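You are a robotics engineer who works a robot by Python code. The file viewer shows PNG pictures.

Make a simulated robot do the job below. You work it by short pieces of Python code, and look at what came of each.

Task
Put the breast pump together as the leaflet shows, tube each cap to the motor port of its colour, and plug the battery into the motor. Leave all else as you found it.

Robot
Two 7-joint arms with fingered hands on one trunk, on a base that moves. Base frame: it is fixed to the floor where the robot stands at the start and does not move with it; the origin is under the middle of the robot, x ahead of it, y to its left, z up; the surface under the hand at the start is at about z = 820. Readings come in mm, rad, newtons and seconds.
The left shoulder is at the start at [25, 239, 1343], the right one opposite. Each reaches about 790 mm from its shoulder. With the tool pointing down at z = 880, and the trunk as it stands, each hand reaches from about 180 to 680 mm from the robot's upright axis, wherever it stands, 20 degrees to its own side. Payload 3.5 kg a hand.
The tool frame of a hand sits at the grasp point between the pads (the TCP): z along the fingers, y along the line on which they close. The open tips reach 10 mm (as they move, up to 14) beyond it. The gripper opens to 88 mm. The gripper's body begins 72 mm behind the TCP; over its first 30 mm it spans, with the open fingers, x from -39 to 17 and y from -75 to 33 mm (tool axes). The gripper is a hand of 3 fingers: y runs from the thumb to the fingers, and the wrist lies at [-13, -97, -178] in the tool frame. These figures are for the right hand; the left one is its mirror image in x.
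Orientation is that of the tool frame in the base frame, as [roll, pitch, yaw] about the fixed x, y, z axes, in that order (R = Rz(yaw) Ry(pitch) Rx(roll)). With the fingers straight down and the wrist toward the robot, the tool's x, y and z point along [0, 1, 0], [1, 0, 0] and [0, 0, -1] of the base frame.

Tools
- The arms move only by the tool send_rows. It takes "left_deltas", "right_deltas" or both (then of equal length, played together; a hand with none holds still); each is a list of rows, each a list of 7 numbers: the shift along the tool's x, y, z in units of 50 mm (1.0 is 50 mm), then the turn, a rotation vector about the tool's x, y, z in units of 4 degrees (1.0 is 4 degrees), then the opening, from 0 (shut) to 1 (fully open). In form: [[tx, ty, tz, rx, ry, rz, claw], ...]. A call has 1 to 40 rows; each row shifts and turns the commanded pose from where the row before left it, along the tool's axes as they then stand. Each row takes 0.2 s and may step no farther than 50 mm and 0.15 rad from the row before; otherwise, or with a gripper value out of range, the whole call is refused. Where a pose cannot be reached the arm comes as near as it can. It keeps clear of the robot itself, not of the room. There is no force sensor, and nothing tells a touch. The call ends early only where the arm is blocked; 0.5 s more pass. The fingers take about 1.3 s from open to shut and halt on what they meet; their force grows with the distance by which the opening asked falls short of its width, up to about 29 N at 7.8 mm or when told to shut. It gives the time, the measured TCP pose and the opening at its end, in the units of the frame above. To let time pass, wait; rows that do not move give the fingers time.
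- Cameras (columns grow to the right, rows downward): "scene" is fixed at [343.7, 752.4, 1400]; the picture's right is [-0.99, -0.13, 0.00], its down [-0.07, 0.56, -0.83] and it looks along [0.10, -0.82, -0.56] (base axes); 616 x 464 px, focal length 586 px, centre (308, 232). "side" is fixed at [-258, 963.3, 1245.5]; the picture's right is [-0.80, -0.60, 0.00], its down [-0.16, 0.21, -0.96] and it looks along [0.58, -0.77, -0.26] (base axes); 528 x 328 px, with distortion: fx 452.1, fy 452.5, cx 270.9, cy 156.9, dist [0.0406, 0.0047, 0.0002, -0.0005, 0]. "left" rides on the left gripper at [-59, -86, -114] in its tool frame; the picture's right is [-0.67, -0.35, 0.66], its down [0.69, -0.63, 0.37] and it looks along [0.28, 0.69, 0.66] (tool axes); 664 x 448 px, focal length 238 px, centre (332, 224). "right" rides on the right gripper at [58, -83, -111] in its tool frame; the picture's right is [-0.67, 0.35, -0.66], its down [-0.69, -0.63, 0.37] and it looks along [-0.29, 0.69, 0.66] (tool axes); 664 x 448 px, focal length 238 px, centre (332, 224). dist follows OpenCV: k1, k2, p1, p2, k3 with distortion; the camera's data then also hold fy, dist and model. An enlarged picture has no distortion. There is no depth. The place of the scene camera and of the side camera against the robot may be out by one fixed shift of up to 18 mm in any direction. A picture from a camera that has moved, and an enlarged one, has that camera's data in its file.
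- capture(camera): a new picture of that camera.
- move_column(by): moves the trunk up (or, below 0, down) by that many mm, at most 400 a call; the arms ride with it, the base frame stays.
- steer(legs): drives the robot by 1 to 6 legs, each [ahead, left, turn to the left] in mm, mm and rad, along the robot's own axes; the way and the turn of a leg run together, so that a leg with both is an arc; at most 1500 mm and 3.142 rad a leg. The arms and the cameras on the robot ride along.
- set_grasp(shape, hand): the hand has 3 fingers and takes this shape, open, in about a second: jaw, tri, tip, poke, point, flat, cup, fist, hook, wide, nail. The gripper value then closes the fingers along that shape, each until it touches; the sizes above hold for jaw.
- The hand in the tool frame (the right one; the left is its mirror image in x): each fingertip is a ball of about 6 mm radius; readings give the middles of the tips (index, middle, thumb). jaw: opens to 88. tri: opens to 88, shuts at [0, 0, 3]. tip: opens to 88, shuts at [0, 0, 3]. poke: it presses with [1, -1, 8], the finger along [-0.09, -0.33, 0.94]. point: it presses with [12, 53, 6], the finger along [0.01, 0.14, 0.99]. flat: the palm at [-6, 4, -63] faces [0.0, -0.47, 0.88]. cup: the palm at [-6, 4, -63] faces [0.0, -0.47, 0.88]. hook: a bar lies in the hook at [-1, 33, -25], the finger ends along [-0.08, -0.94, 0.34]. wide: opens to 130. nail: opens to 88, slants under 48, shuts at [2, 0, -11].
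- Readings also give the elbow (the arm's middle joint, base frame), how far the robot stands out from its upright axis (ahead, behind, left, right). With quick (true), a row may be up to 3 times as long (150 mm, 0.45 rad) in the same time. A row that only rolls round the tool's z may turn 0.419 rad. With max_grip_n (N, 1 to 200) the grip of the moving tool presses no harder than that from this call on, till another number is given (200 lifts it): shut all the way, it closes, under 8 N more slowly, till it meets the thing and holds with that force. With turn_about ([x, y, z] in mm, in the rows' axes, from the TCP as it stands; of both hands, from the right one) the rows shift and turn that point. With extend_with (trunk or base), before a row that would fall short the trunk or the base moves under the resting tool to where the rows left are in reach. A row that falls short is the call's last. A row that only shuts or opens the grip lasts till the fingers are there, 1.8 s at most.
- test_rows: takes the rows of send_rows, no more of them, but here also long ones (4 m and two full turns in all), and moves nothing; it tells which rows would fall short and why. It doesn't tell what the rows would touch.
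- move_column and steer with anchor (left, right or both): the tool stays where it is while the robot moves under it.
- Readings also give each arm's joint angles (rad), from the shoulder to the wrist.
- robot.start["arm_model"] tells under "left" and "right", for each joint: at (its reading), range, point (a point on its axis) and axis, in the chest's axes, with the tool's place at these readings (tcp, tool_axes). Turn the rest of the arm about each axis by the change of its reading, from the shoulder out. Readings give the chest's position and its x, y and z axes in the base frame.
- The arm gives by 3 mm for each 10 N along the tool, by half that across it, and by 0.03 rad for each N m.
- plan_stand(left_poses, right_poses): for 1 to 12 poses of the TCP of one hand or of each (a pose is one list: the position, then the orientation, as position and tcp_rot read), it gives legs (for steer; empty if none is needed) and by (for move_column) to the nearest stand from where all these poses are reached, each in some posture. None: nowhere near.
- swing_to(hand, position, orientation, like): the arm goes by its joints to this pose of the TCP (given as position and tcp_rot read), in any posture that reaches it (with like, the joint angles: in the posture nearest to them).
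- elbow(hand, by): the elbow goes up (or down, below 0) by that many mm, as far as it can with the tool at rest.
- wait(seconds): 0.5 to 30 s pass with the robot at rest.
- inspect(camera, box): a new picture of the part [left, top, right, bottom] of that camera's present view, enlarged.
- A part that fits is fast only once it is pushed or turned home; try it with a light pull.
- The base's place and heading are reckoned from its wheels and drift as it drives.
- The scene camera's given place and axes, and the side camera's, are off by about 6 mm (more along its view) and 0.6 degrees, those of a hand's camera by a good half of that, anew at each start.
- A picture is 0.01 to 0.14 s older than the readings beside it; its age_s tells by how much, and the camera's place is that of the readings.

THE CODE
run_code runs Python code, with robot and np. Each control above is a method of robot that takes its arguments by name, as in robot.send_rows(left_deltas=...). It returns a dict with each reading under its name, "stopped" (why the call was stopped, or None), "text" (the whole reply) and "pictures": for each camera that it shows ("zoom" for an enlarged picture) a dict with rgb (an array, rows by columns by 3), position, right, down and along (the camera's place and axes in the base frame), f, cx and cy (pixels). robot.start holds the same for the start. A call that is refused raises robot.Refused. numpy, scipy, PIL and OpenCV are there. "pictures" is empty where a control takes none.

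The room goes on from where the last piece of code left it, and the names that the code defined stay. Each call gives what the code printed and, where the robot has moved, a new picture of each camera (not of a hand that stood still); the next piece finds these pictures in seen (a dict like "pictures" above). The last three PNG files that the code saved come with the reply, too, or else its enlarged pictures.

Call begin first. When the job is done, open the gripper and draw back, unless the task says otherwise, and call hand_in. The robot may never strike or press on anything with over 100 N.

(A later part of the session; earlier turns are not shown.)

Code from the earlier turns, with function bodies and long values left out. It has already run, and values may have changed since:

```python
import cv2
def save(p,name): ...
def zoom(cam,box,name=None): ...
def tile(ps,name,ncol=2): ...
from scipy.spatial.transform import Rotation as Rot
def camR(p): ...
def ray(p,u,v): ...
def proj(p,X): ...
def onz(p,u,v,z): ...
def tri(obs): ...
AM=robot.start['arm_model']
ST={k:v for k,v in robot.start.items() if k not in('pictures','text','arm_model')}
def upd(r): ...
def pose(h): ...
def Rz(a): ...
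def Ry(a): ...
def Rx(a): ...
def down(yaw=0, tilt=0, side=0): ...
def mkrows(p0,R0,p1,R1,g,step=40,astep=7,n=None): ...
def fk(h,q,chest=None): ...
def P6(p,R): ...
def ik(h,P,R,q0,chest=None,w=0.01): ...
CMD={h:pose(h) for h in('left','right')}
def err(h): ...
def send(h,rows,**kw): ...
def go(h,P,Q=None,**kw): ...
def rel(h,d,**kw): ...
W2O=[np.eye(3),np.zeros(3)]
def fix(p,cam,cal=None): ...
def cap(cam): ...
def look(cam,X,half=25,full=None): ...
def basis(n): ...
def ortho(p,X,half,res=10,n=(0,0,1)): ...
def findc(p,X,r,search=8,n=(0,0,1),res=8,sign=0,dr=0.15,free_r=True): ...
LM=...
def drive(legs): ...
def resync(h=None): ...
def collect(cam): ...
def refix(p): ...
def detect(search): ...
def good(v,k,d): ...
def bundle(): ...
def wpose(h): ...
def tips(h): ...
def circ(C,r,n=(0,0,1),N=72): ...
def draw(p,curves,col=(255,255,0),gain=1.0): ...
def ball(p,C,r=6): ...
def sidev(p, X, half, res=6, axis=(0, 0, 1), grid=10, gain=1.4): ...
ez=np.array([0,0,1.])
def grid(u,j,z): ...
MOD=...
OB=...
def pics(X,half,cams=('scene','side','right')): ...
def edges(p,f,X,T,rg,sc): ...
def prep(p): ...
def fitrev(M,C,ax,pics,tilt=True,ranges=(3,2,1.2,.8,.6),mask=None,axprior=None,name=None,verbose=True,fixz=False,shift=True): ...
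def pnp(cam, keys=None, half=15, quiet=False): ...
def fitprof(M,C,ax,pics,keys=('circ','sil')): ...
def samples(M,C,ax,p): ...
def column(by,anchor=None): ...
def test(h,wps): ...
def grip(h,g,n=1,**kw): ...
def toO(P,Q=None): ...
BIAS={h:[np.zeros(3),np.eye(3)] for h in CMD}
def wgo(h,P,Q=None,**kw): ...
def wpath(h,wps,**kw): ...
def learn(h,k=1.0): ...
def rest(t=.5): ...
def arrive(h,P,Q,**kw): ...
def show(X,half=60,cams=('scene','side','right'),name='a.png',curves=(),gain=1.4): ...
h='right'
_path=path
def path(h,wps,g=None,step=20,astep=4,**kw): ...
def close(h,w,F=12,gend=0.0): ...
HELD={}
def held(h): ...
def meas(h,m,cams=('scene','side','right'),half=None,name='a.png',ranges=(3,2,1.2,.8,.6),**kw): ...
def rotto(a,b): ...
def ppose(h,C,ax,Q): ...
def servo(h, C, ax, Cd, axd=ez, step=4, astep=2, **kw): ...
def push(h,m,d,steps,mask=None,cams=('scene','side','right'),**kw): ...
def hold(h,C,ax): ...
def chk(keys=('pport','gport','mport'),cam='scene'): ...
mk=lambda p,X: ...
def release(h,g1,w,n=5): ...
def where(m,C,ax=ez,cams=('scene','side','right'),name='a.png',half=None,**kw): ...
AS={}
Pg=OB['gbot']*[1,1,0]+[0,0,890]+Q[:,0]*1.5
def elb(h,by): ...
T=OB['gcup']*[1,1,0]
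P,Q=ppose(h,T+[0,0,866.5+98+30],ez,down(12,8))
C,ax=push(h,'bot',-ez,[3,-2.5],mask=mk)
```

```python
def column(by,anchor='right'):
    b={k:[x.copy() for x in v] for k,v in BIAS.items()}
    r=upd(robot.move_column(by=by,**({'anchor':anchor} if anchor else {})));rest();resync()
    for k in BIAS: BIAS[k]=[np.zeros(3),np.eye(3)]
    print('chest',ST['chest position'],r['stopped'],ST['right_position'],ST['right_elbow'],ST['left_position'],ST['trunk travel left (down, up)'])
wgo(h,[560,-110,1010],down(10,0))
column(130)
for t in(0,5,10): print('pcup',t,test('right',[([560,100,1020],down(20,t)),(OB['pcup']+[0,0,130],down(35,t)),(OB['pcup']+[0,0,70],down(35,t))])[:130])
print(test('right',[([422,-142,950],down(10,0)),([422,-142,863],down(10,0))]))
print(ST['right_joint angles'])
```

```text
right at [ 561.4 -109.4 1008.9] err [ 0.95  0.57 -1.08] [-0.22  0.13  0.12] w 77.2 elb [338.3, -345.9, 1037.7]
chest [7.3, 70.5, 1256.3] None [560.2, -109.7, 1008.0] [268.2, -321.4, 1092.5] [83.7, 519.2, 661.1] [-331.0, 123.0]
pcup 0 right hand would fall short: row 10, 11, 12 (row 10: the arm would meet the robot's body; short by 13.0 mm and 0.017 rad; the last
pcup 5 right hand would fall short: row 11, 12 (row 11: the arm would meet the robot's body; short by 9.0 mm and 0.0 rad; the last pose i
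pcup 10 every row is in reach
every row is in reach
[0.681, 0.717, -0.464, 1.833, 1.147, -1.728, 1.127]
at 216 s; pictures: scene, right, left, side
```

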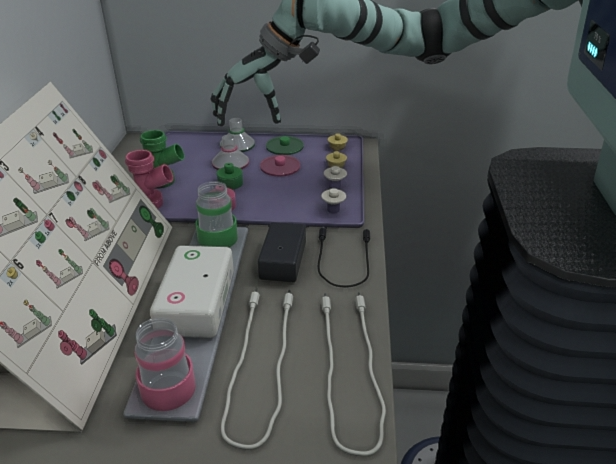

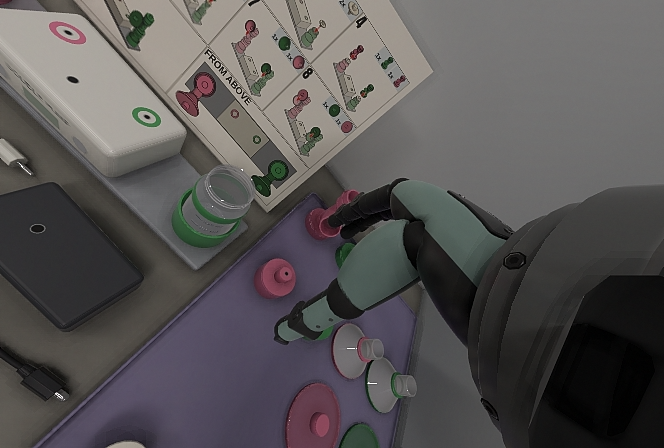

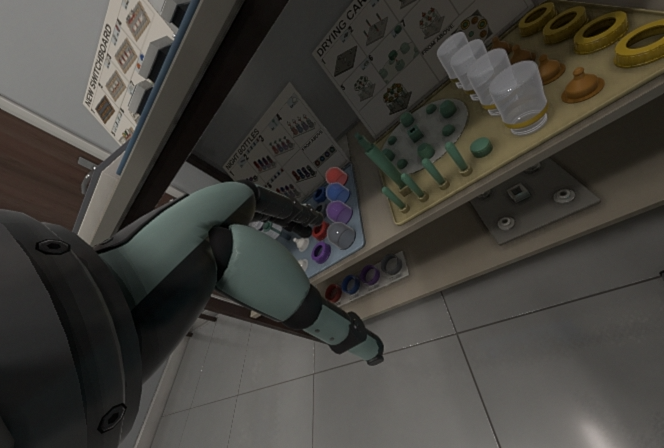

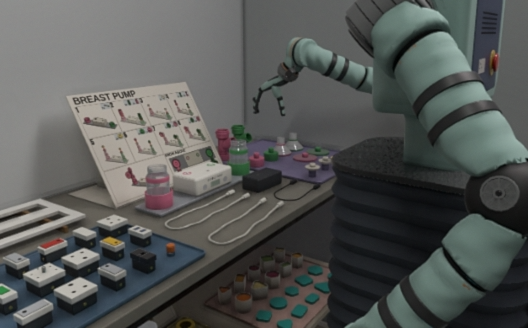

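```python
def jac(h,q,ch):
    m=AM[h];Rc=np.eye(3);t=np.zeros(3);pts=[];axs=[]
    for i in range(7):
        a=np.array(m['axis'][i]);a/=np.linalg.norm(a);p=np.array(m['point'][i]);pts.append(Rc@p+t);axs.append(Rc@a)
        Ri=cv2.Rodrigues(a*(q[i]-m['at'][i]))[0];t=t+Rc@(p-Ri@p);Rc=Rc@Ri
    cp,cR=ch;P=cR@(Rc@np.array(m['tcp'])+t)+cp;Rt=cR@Rc@np.array(m['tool_axes']).T
    pts=np.array(pts)@cR.T+cp;axs=np.array(axs)@cR.T
    return P,Rt,pts,np.vstack([np.cross(axs,P-pts).T,axs.T*200])
def predict(h,wps,q=None,ch=None,start=None):
    ch=ch or (np.array(ST['chest position']),np.array(ST['chest axes']).T);q=np.array(ST[h+'_joint angles'] if q is None else q,float)
    p,R=start or CMD[h];out=[]
    for P,Q in wps:
        Q=R if Q is None else Q;P=np.array(P,float);rv=Rot.from_matrix(R.T@Q).as_rotvec();n=int(max(np.linalg.norm(P-p)/15,np.linalg.norm(rv)/.06))+1
        for s in np.linspace(0,1,n+1)[1:]:
            Pt=p+(P-p)*s;Qt=R@Rot.from_rotvec(rv*s).as_matrix()
            for it in range(3):
                Pc,Rc,pts,J=jac(h,q,ch);e=np.r_[Pt-Pc,200*Rot.from_matrix(Qt@Rc.T).as_rotvec()]
                q=q+J.T@np.linalg.solve(J@J.T+25*np.eye(6),e)
            out.append((q.copy(),pts[3],pts[5]))
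        p,R=P,Q
    return out
def wally(x): return -467.7+(x-352)*0.0606
def path(h,wps,g=None,step=20,astep=4,guard=True,**kw):
    if guard and h=='right':
        o=predict(h,wps);E=np.array([x[1] for x in o])@W2O[0].T+W2O[1]
        m=(E[:,1]-wally(E[:,0])).min();lo=E[E[:,0]>250,2]
        if m<88 or (len(lo) and lo.min()<915): raise Exception('ELBOW: wall margin %.0f, low %.0f'%(m,lo.min() if len(lo) else 0))
    return _path(h,wps,g=g,step=step,astep=astep,**kw)
o=predict(h,[([422,-142,950],down(10,0)),([422,-142,863],down(10,0))]);print(o[len(o)//2],o[-1])
elb(h,-30)
o=predict(h,[([422,-142,950],down(10,0)),([422,-142,863],down(10,0))]);print(o[len(o)//2],o[-1])
Q=down(10,0);Pg=LM['w1']+[0,0,9.4]+Q[:,0]*1.2
wgo(h,Pg+[0,0,100],Q,g=.42)
arrive(h,Pg+[0,0,25],Q,step=8)
show(Pg,40);print(ST['right_joint angles'],ST['right_fingertips'])
```

```text
(array([ 0.31,  0.84, -0.43,  2.21,  1.03, -1.69,  1.23]), array([ 169.15, -372.52, 1063.57]), array([ 353.85, -165.44, 1138.37])) (array([ 0.12,  0.78, -0.53,  2.08,  0.69, -1.36,  1.08]), array([ 116.59, -364.94, 1035.44]), array([ 328.85, -171.26, 1040.9 ]))
elbow [257.6, -294.9, 1059.7] [0.621, 0.572, -0.312, 1.827, 1.1, -1.847, 1.042] (array([-0.1,  0.2,  0. ]), array([ 0.09,  0.13, -0.  ]))
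(array([ 0.24,  0.66, -0.29,  2.21,  1.02, -1.81,  1.1 ]), array([ 152.84, -336.08, 1024.06]), array([ 353.85, -165.44, 1138.37])) (array([ 0.05,  0.63, -0.39,  2.08,  0.7 , -1.43,  0.92]), array([  93.54, -332.52, 1005.99]), array([ 328.85, -171.27, 1040.9 ]))
right at [ 423.6 -139.9  963.9] err [1.43 0.7  0.67] [ 0.22  0.07 -0.19] w 36.5 elb [135.7, -343.4, 1022.1]
right arrived [ 422.5 -141.2  888.7] off [ 0.33 -0.6   0.47] [-0.23 -0.01 -0.19] elb [102.4, -339.3, 1008.7]
[0.072, 0.644, -0.363, 2.152, 0.764, -1.539, 0.976] [[5.2, 24.1, 2.9], [-8.7, 23.3, 3.0], [-0.3, -25.5, 3.5]]
at 223 s; pictures: scene, right, side, a.png
```

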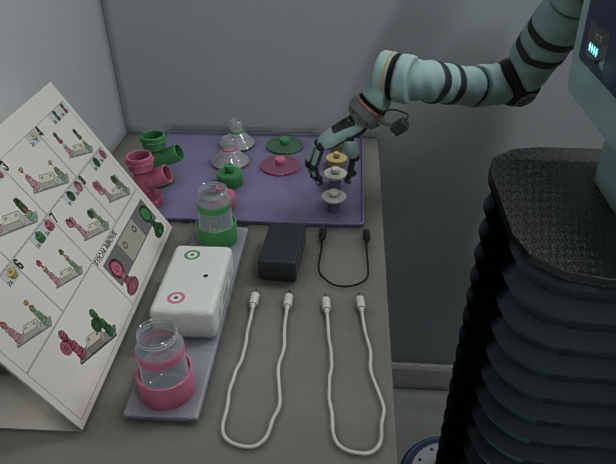

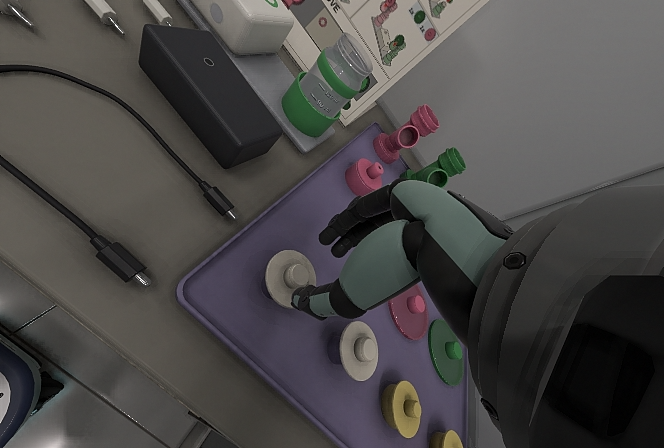

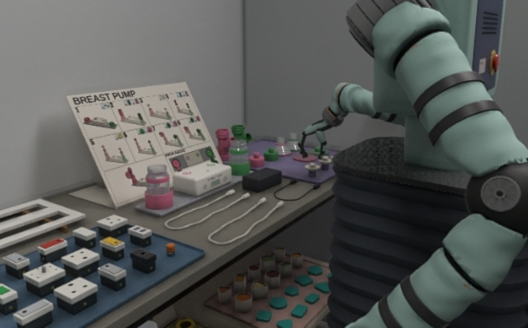

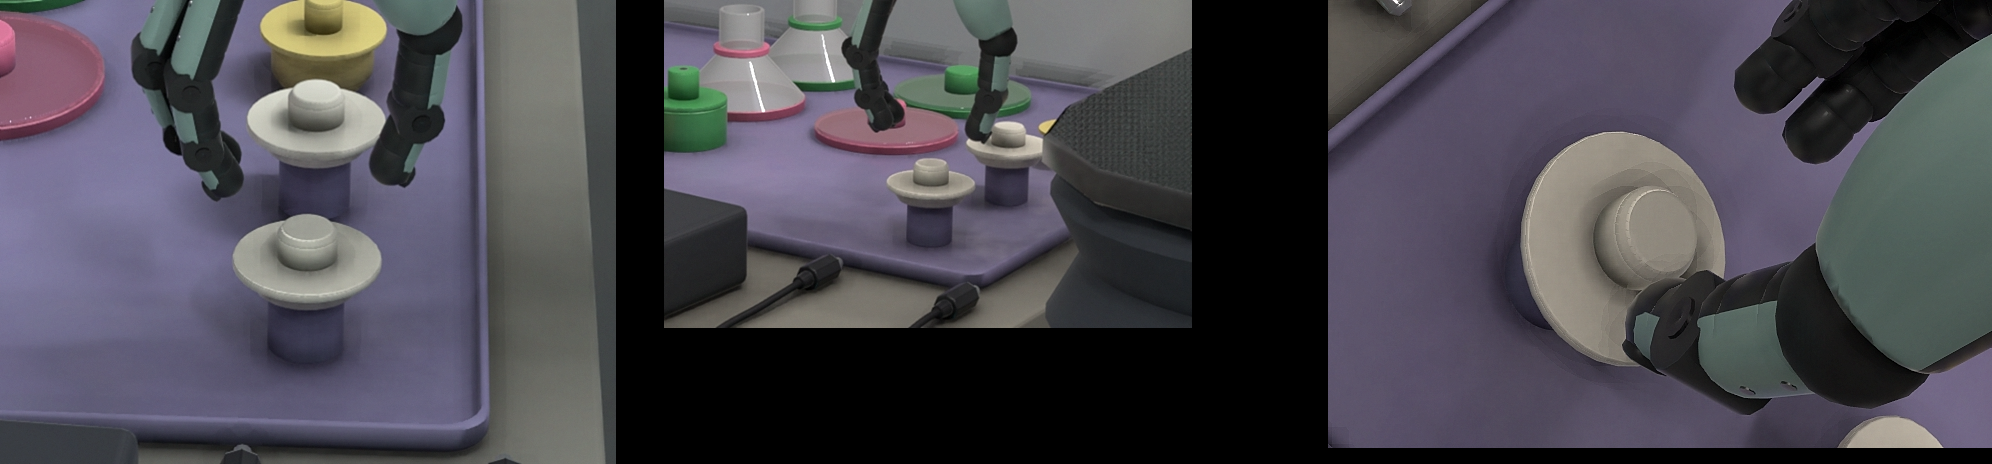

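```python
grip(h,.3,2)
arrive(h,Pg+[0,0,5],Q,step=5)
wgo(h,Pg+[0,0,1.2],Q,step=2);rest()
def tipview(h,X,half=30,name='a.png',cams=('scene','side'),res=10):
    ims=[]
    for c in cams:
        p=look(c,X,half+5);q=dict(p);q['rgb']=draw(p,[ball(p,t) for t in tips(h)]);ims.append(sidev(q,X,(half,half*.8),res))
    p=look(h,X,half)
    if p: ims.append(draw(p,[ball(p,t) for t in tips(h)],gain=1.5))
    tile(ims,name,len(ims));print(tips(h))
tipview(h,Pg)
```

```text
right width 26.9 [[5.4, 18.3, 3.1], [-8.9, 19.4, 3.8], [0.4, -19.7, 1.7]]
right arrived [ 423.5 -141.2  868.9] off [ 1.33 -0.6   0.67] [ 0.35 -0.03  0.27] elb [99.6, -337.7, 1006.7]
right at [ 421.8 -140.3  864.4] err [0.5  1.42 0.18] [ 0.44  0.14 -0.02] w 27.4 elb [97.8, -338.2, 1004.6]
[[ 440.31 -131.54  860.84]
 [ 442.58 -145.66  860.57]
 [ 401.89 -143.83  862.29]]
at 228 s; pictures: scene, right, side, a.png
```

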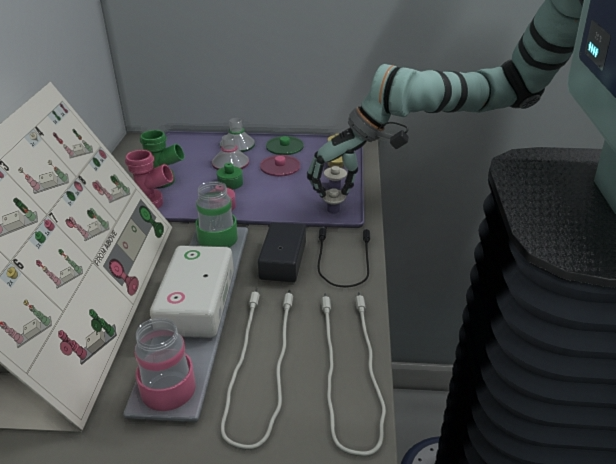

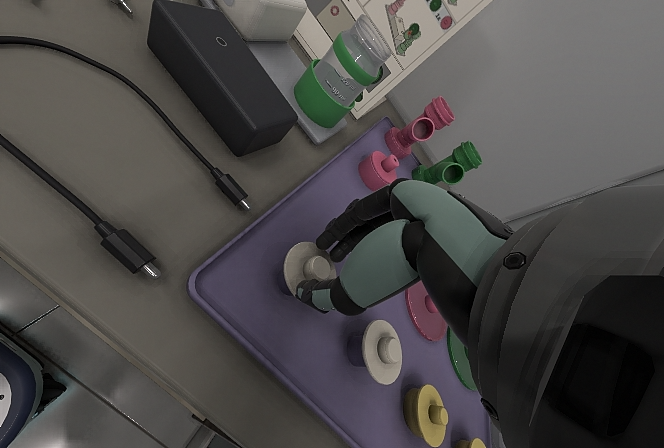

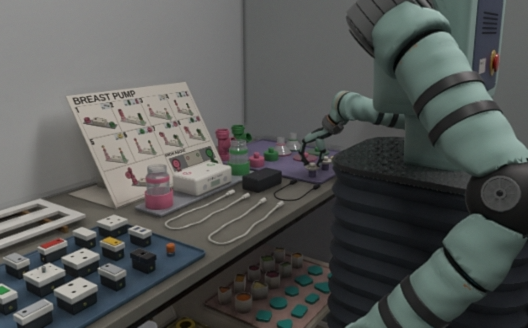

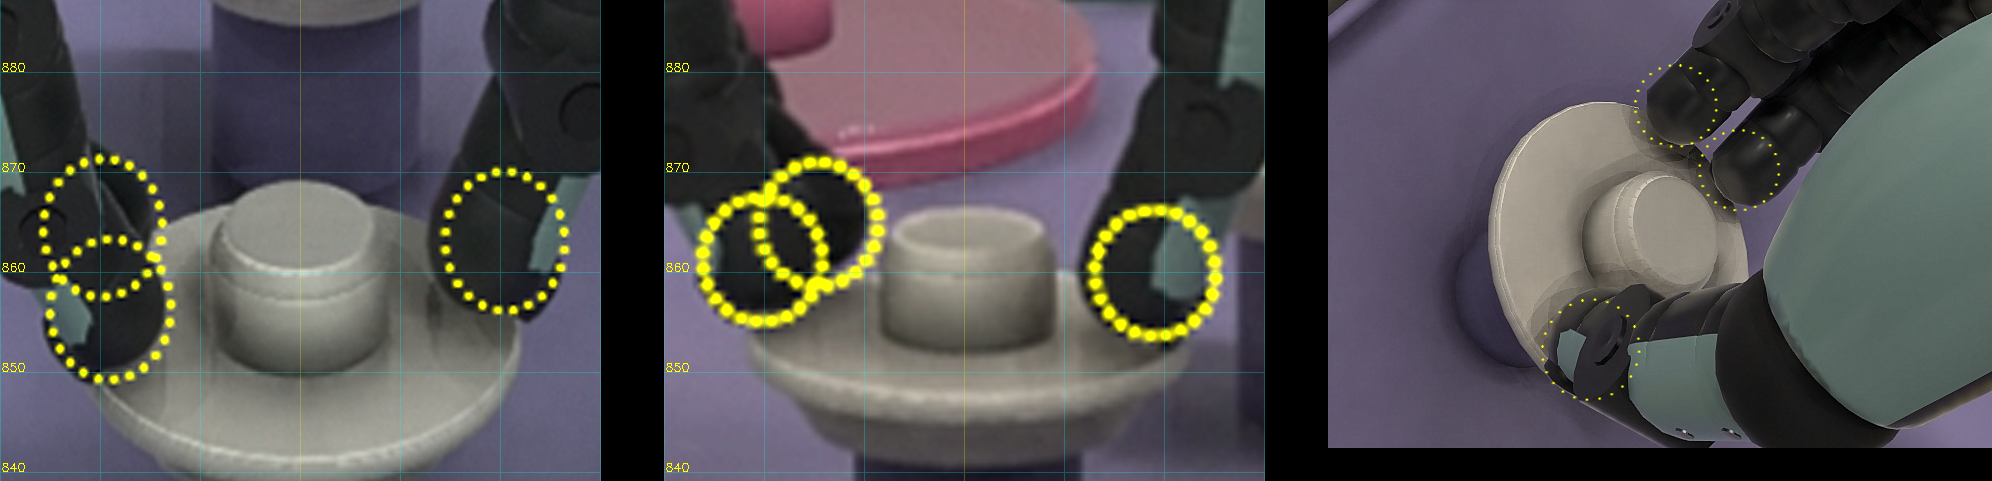

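```python
rel(h,[0.3,0,-.8],quiet=True);rest()
close(h,18,8);hold(h,LM['w1'],ez)
rel(h,[0,0,10],step=3);rel(h,[0,0,40],step=6);rest()
C,ax=held(h)
tipview(h,C-[0,0,5],35,res=9);print(ST['right_width'])
```

```text
right closed 15.0 [[5.1, 11.3, 2.6], [-8.9, 13.2, 2.4], [1.3, -11.8, 2.0]]
right at [ 422.  -140.4  875. ] err [0.4  1.32 1.58] [-0.06 -0.01 -0.08] w 12.7 elb [97.1, -336.4, 1007.9]
right at [ 422.4 -141.5  914.3] err [0.8  0.22 0.88] [-0.17 -0.03 -0.08] w 12.6 elb [112.9, -341.9, 1011.4]
[[ 431.78 -133.09  911.28]
 [ 435.77 -148.94  910.07]
 [ 410.77 -141.67  911.57]]
12.6
at 234 s; pictures: scene, right, side, a.png
```

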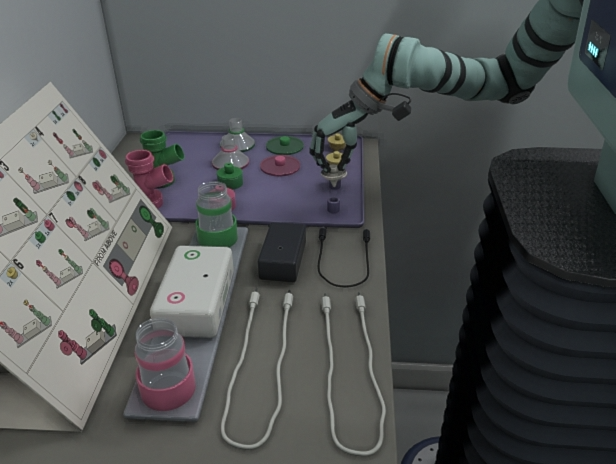

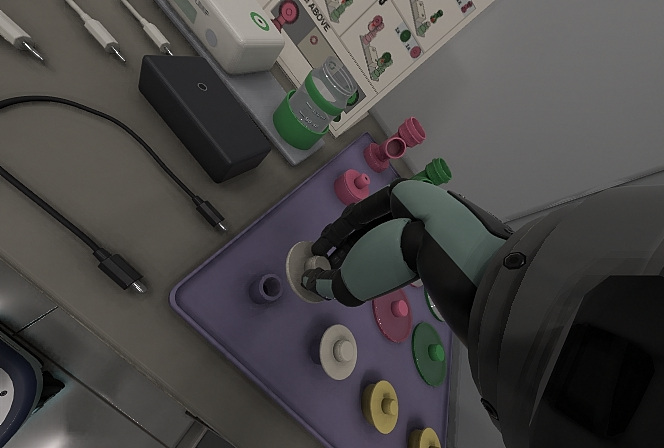

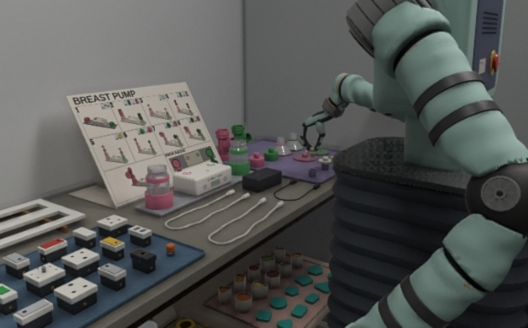

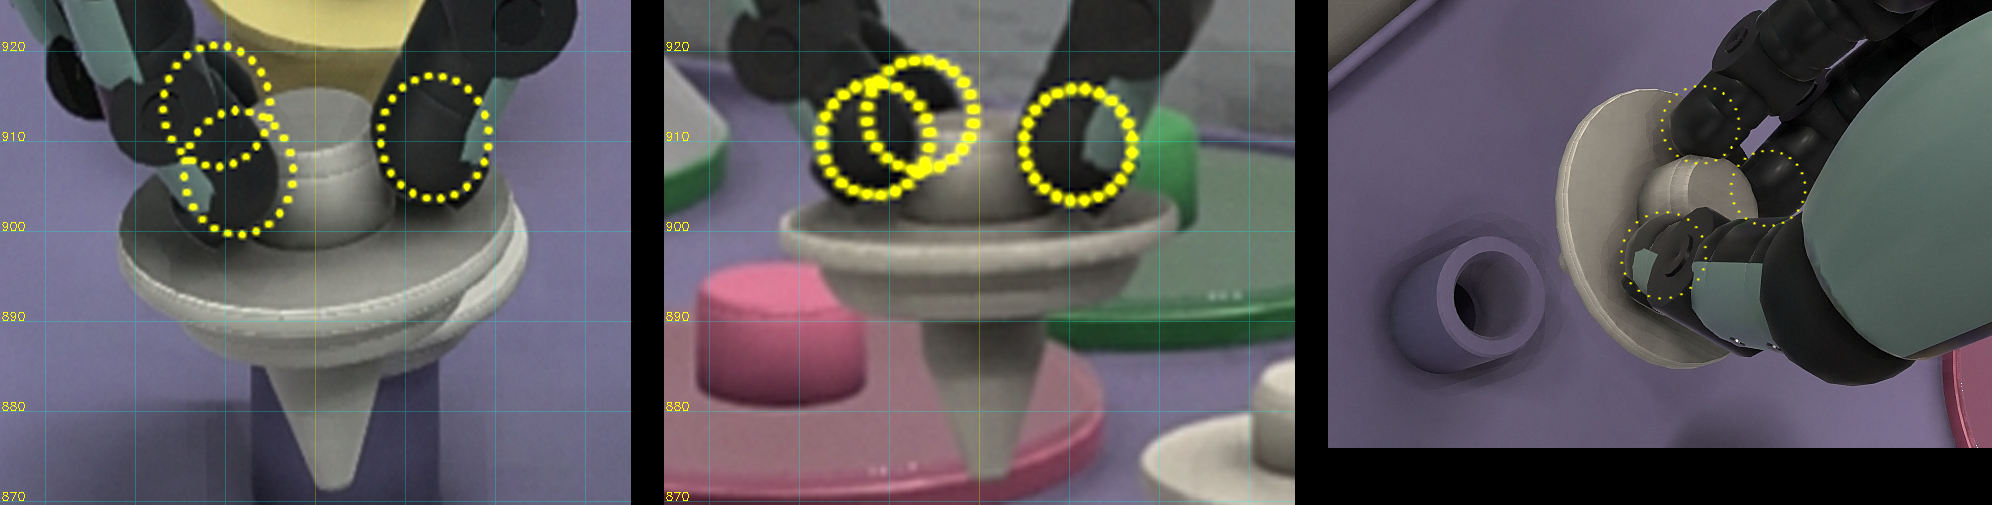

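```python
MOD['valve']=dict(prof=[(-29,2),(-8.1,6.5),(-8,15),(-2.3,17.6),(-2.2,21.6),(-.3,21.6),(0,8.7),(9.5,8.2)],circ=[(0,21.8),(-2.2,22),(0,9)],sil=[(-27,2.9,-15,6.3)])
M=dict(prof=MOD['valve']['prof'],circ=[(0,21.8),(-2.2,22),(0,9),(-8,16),(10,7.5)],sil=[(1,9,7,9)])
cr=pnp('right',['bat','pcap','gcap','w2','y1'])
ps=pics(LM['w2'],28);ps[2]=cr(ps[2]);fitprof(M,LM['w2'],ez,ps)
tile([draw(p,[LM['w2']+samples(M,LM['w2'],ez,p)[0]],gain=1.3) for p in ps],'b.png',3)
MOD['valve']['circ']=M['circ'][:2]
def hmask(h,r=7.5):
    # drop sample points hidden by the fingers (rough capsules)
    def f(p,X):
        P,R=wpose(h);t=tips(h);ok=np.ones(len(X),bool)
        base=[P+R@np.array(b) for b in(([8,27,-45],[-10,30,-45],[0,-28,-40]) if h=='right' else ([-8,27,-45],[10,30,-45],[0,-28,-40]))]
        d=p['position']-X;L=np.linalg.norm(d,axis=1);d/=L[:,None]
        for a,b in zip(t,base):
            for s in np.linspace(0,1,10):
                c=a+(b-a)*s;u=((c-X)*d).sum(1);ok&=~((u>-4)&(np.linalg.norm(c-X-d*u[:,None],axis=1)<r+4*s))
        return ok
    return f
HELD[h]=(HELD[h][0]+[0,0,2],HELD[h][1])
C,ax=meas(h,'valve',mask=hmask(h),ranges=(4,3,2,1.2,.8,.6))
```

```text
pnp right ['bat', 'pcap', 'w2', 'y1'] [0.07 0.96 0.17] [-0.01 -0.06  0.  ] res 0.07
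   circ [ 0.  21.8] -> [ 0.13 21.89] 140 89
   circ [-2.2 22. ] -> [-1.84 22.24] 99 45
   circ [0. 9.] -> [0.27 8.85] 41 30
   circ [-8. 16.] -> [-8.6  16.17] 33 25
   circ [10.   7.5] -> [9.8  7.72] 50 27
   sil [1. 9. 7. 9.] -> [1.   8.91 7.   8.91] 18 14
valve C [ 424.09 -143.19  901.49] tilt [ 3.83 -4.37] | inl [('scene', 91, 55), ('side', 73, 38), ('right', 74, 58)] sh [-0.27  0.21 -0.16]
at 234 s; pictures: b.png, a.png
```

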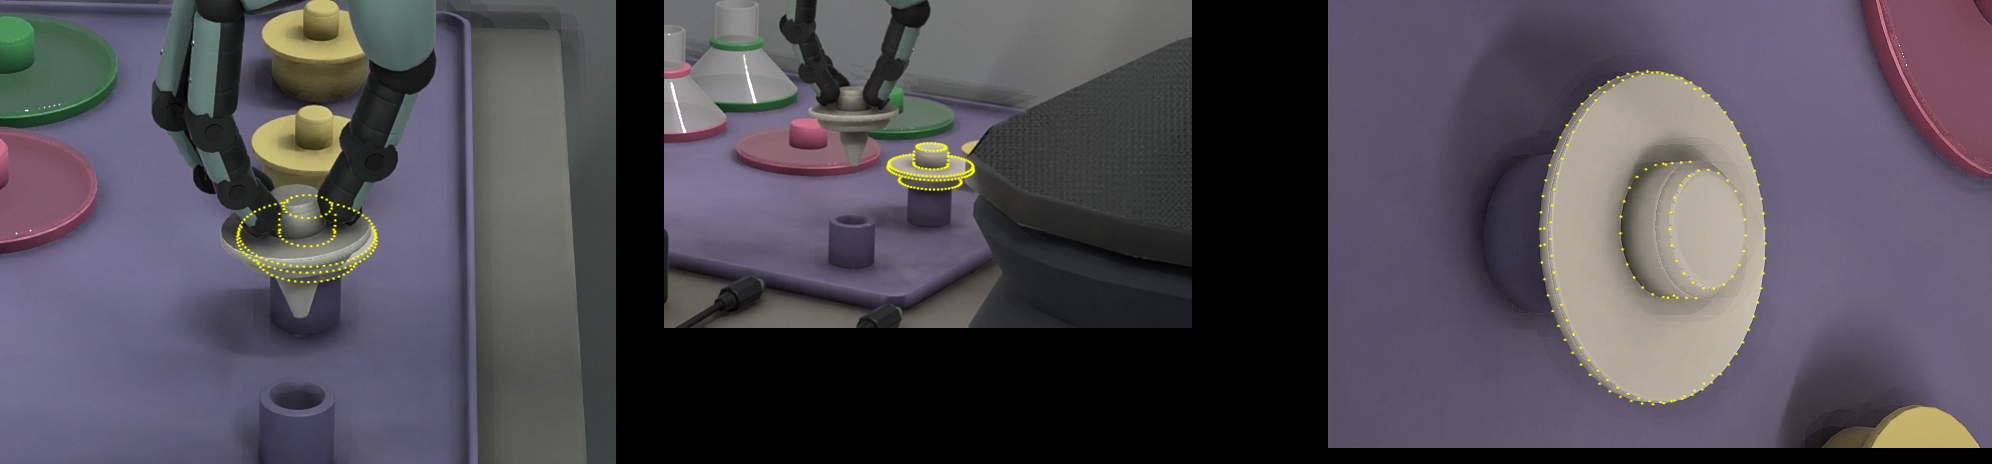

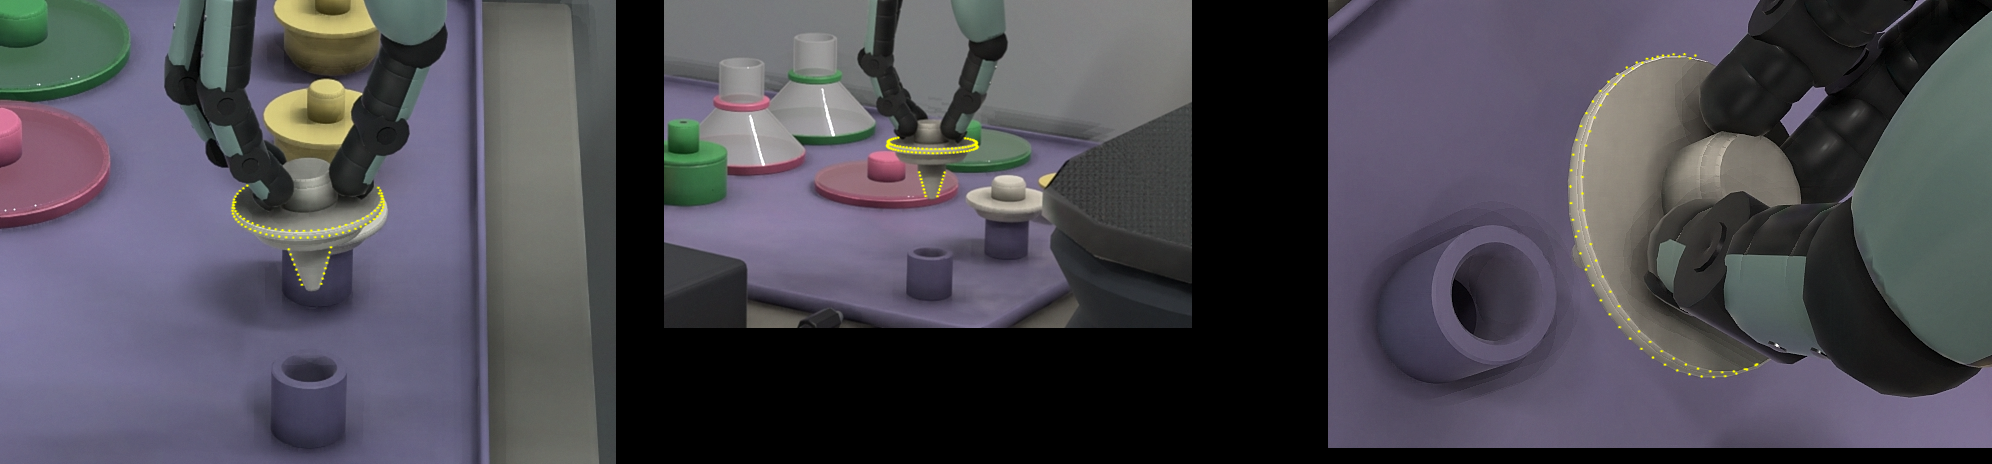

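```python
print(HELD[h])
for i in range(2):
    rest(3);C,ax=meas(h,'valve',mask=hmask(h),ranges=(2,1.2,.8,.6));print(HELD[h],ST['right_width'])
```

```text
(array([-2.02,  1.42, 12.52]), array([-0.09,  0.05, -0.99]))
valve C [ 424.12 -142.65  901.92] tilt [ 4.7  -4.06] | inl [('scene', 89, 55), ('side', 73, 53), ('right', 76, 67)] sh [0.16 0.57 0.03]
(array([-1.54,  1.65, 12.08]), array([-0.09,  0.07, -0.99])) 12.6
valve C [ 423.96 -142.98  901.85] tilt [ 4.87 -2.1 ] | inl [('scene', 88, 57), ('side', 78, 54), ('right', 77, 67)] sh [0.15 0.55 0.03]
(array([-1.83,  1.44, 12.16]), array([-0.05,  0.08, -1.  ])) 12.6
at 240 s; pictures: scene, side, a.png
```

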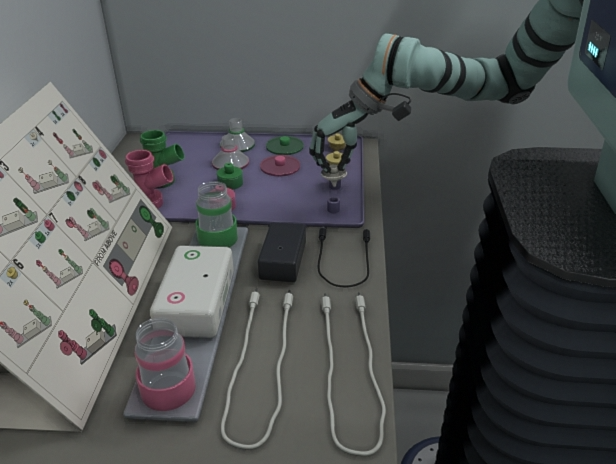

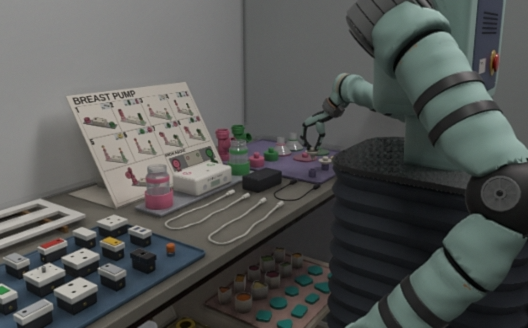

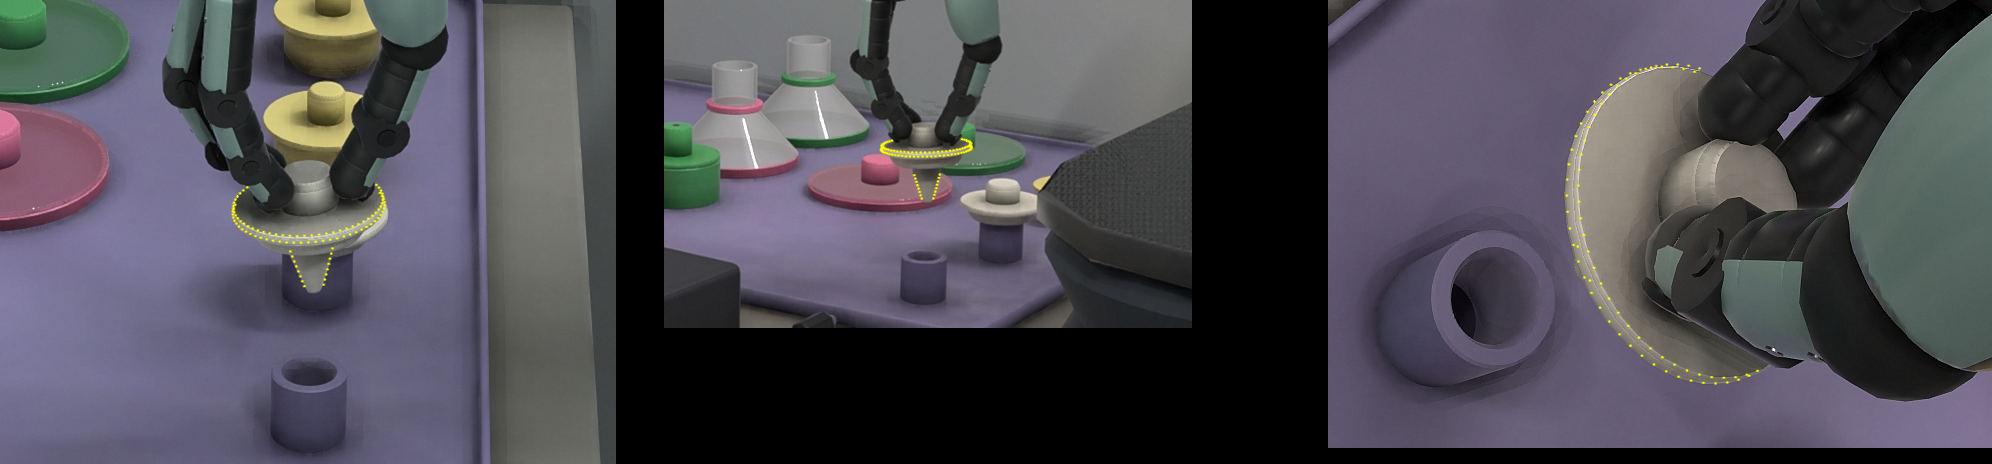

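```python
MOD['valve']['circ']=[(0.1,21.9),(-1.9,22.2),(0.2,8.85),(-8.6,16.2),(9.8,7.7)]
def above(h,m,T,z,Q0,via,mask=None,**kw):
    P,Q=ppose(h,[T[0],T[1],z],ez,Q0)
    if via: wpath(h,via,step=15)
    wgo(h,P+[0,0,25],Q,step=15);wgo(h,P,Q,step=6);rest();learn(h)
    return meas(h,m,mask=mask,**kw)
T=AS['gbot']*[1,1,0]
C,ax=above(h,'valve',T,975,down(12,0),[([450,-130,1000],down(10,0))],hmask(h))
servo(h,C,ax,T+[0,0,965]);C,ax=meas(h,'valve',mask=hmask(h))
servo(h,C,ax,T+[0,0,944]);C,ax=meas(h,'valve',mask=hmask(h))
```

```text
right at [ 450.7 -130.7 1001.7] err [1.58 0.41 1.91] [-0.06 -0.01 -0.08] w 11.6 elb [183.9, -338.0, 1037.7]
right at [ 601.4  -16.7 1012.5] err [ 0.03 -1.15  0.81] [ 0.22  0.15 -0.12] w 9.4 elb [302.1, -227.5, 1076.1]
right at [601.4 -14.8 986.6] err [ 0.03  0.75 -0.09] [ 0.2   0.26 -0.13] w 9.3 elb [292.7, -227.9, 1067.3]
valve C [606.27 -18.69 972.35] tilt [1.82 1.79] | inl [('scene', 143, 91), ('side', 128, 72), ('right', 92, 68)] sh [-0.33  0.2  -0.44]
valve C [603.87 -16.75 964.98] tilt [-0.42 -0.92] | inl [('scene', 142, 97), ('side', 124, 52), ('right', 94, 75)] sh [0.45 0.13 0.31]
valve C [605.72 -15.79 945.02] tilt [ 0.69 -0.02] | inl [('scene', 138, 84), ('side', 124, 56), ('right', 96, 77)] sh [-0.47 -0.68 -0.15]
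at 251 s; pictures: scene, right, side, a.png
```

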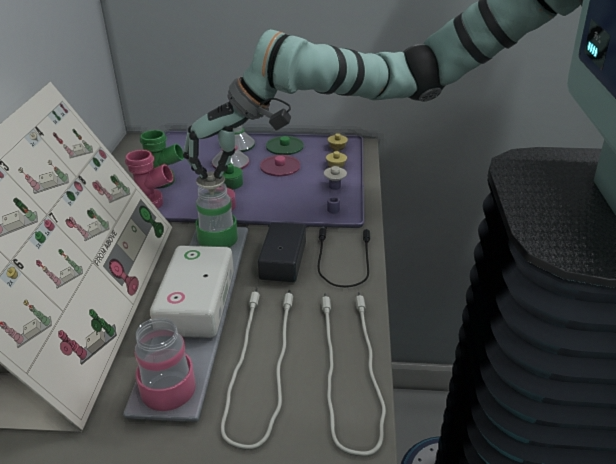

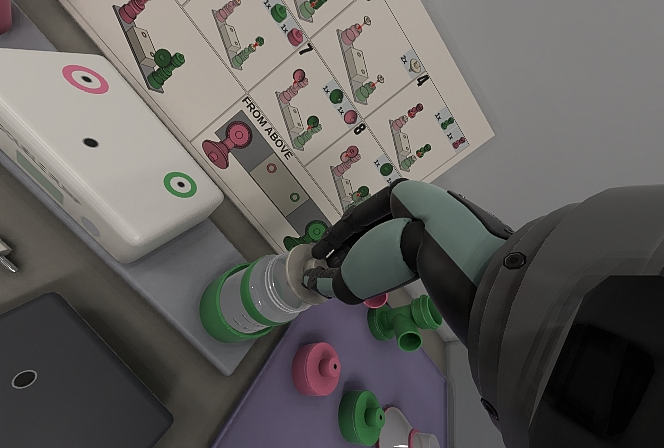

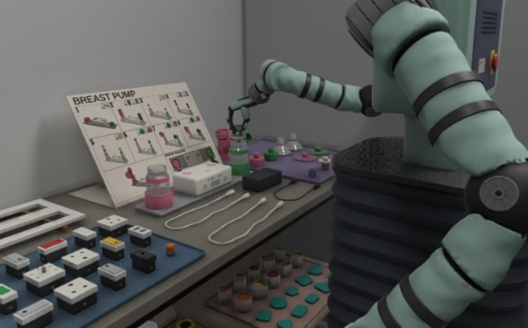

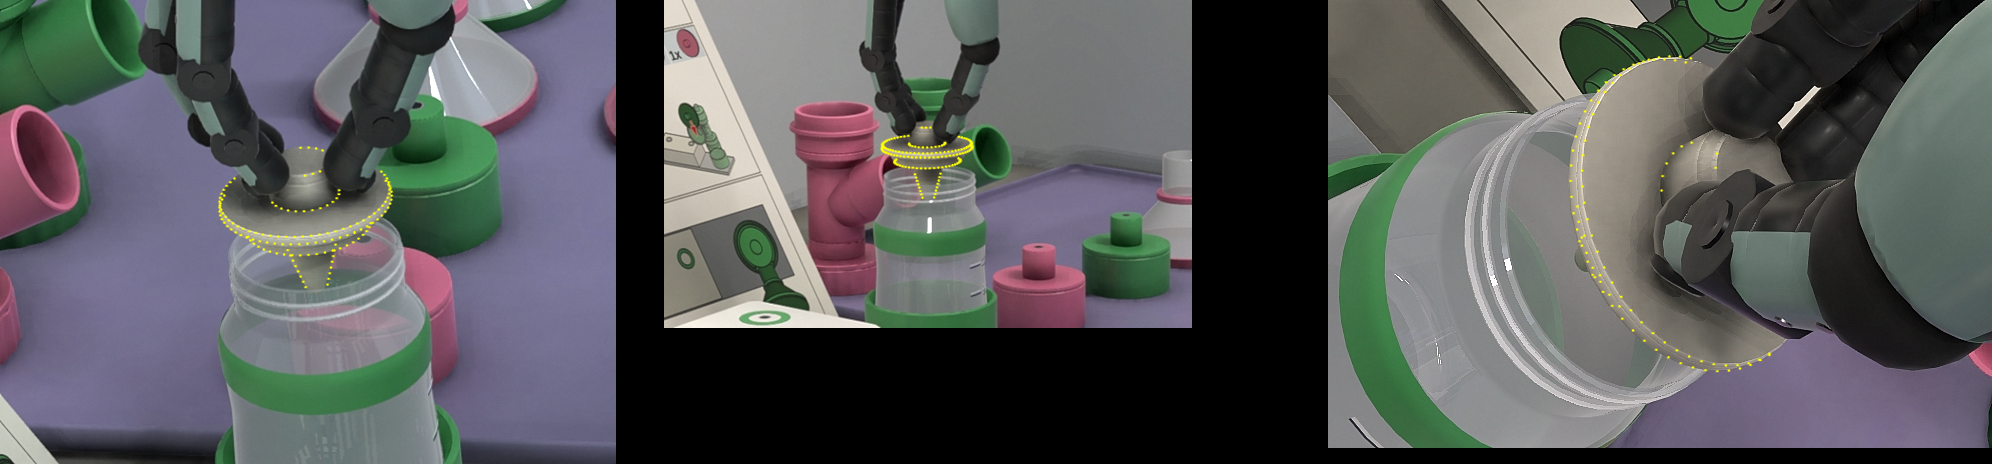

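```python
servo(h,C,ax,T+[0,0,935],step=3);C,ax=meas(h,'valve',mask=hmask(h))
servo(h,C,ax,T+[0,0,932.5],step=2);C,ax=meas(h,'valve',mask=hmask(h))
C,ax=push(h,'valve',-ez,[1.5,2,2,2],mask=hmask(h))
print(HELD[h])
```

```text
valve C [605.87 -16.17 933.87] tilt [-0.08 -0.  ] | inl [('scene', 131, 84), ('side', 116, 65), ('right', 98, 75)] sh [-1.04 -0.35 -0.83]
valve C [605.45 -16.8  932.42] tilt [-0.4  -0.05] | inl [('scene', 140, 75), ('side', 127, 73), ('right', 100, 81)] sh [0.37 0.3  0.11]
  step 1.5 C [604.72 -16.24 932.29] ax [ 0.1  -0.48 89.51] lag 1.8 w 9.5
  step 2 C [604.46 -16.05 932.15] ax [ 0.21 -0.59 89.37] lag 3.4 w 9.4
  step 2 C [604.46 -16.25 932.02] ax [ 0.28 -0.54 89.39] lag 3.8 w 9.9
  step 2 C [604.34 -16.37 932.01] ax [ 0.26 -0.61 89.33] lag 5.5 w 10.5
(array([-3.32,  0.88, 13.4 ]), array([-0.06,  0.13, -0.99]))
at 258 s; pictures: scene, right, side, a.png
```

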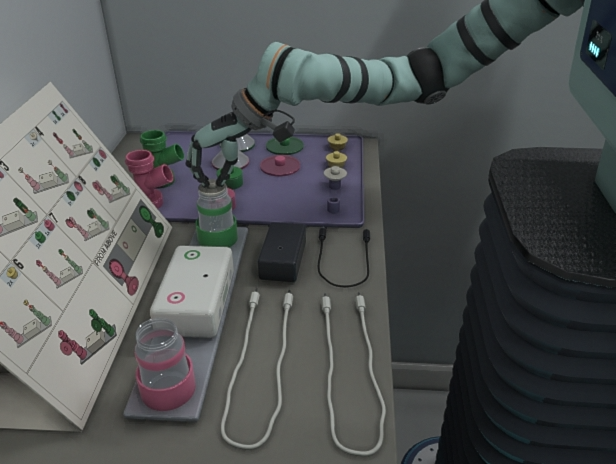

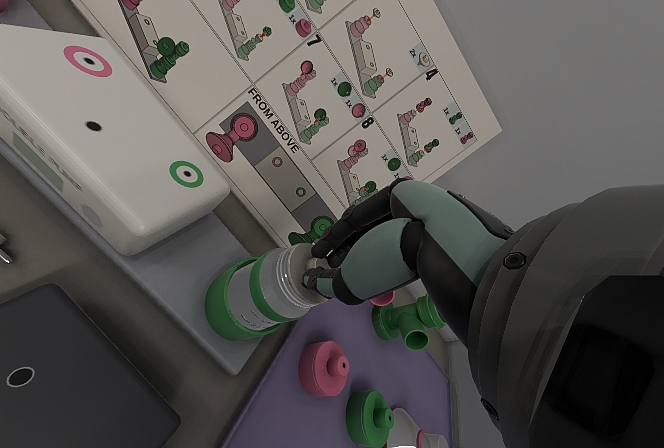

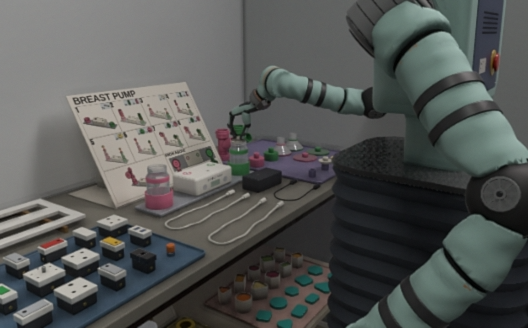

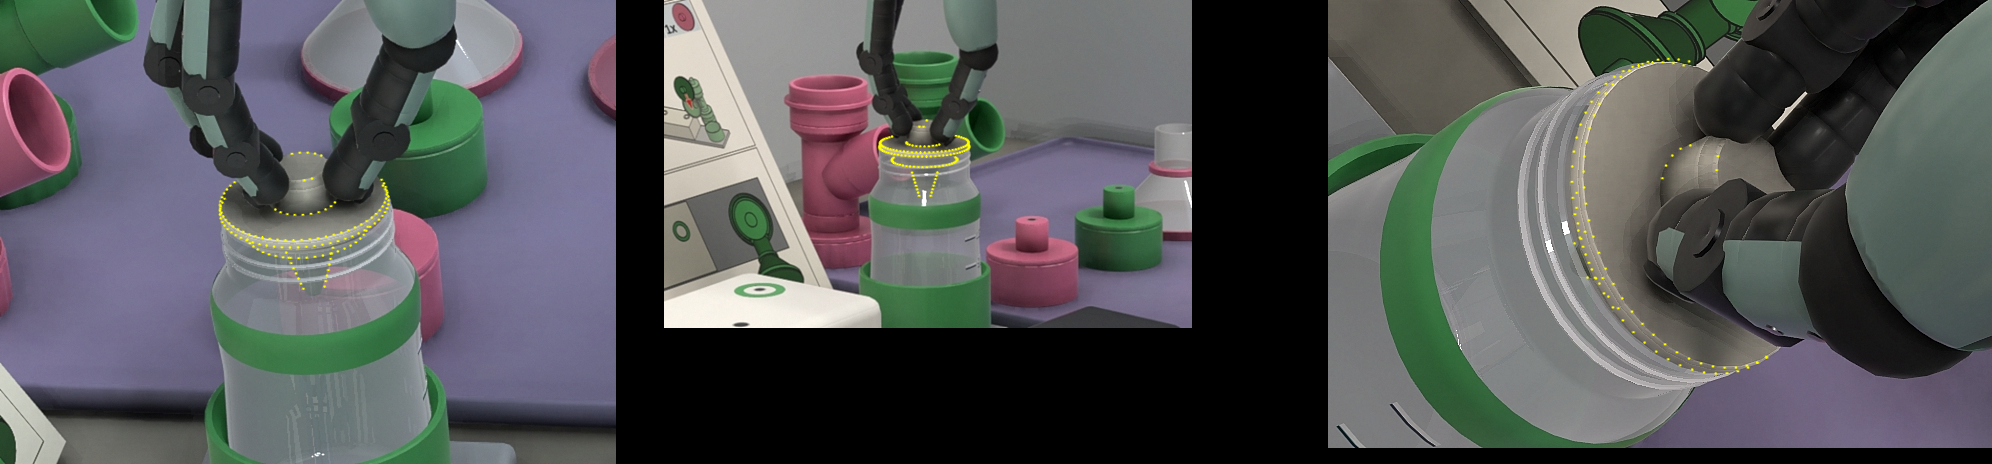

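```python
C,ax=push(h,'valve',ez,[6,2,2.5],mask=hmask(h))
mk2=lambda p,X:(X[:,2]>875)&(X[:,2]<922)
B,_=where('bot',AS['gbot']+[0,0,1],mask=mk2,name='b.png')
```

```text
step 6 C [604.42 -16.92 932.81] ax [ 0.57 -4.76 85.2 ] lag -1.2 w 11.8
  step 2 C [605.28 -17.07 933.66] ax [-0.12  0.8  89.19] lag 0.5 w 11.8
  step 2.5 C [604.62 -17.38 935.63] ax [ 0.11  1.12 88.87] lag -0.6 w 11.8
bot C [604.1  -16.16 929.62] tilt [-0.87  0.59] | inl [('scene', 93, 61), ('side', 88, 59), ('right', 100, 68)] sh [ 0.27  1.01 -0.03]
at 262 s; pictures: scene, right, side, a.png, b.png
```

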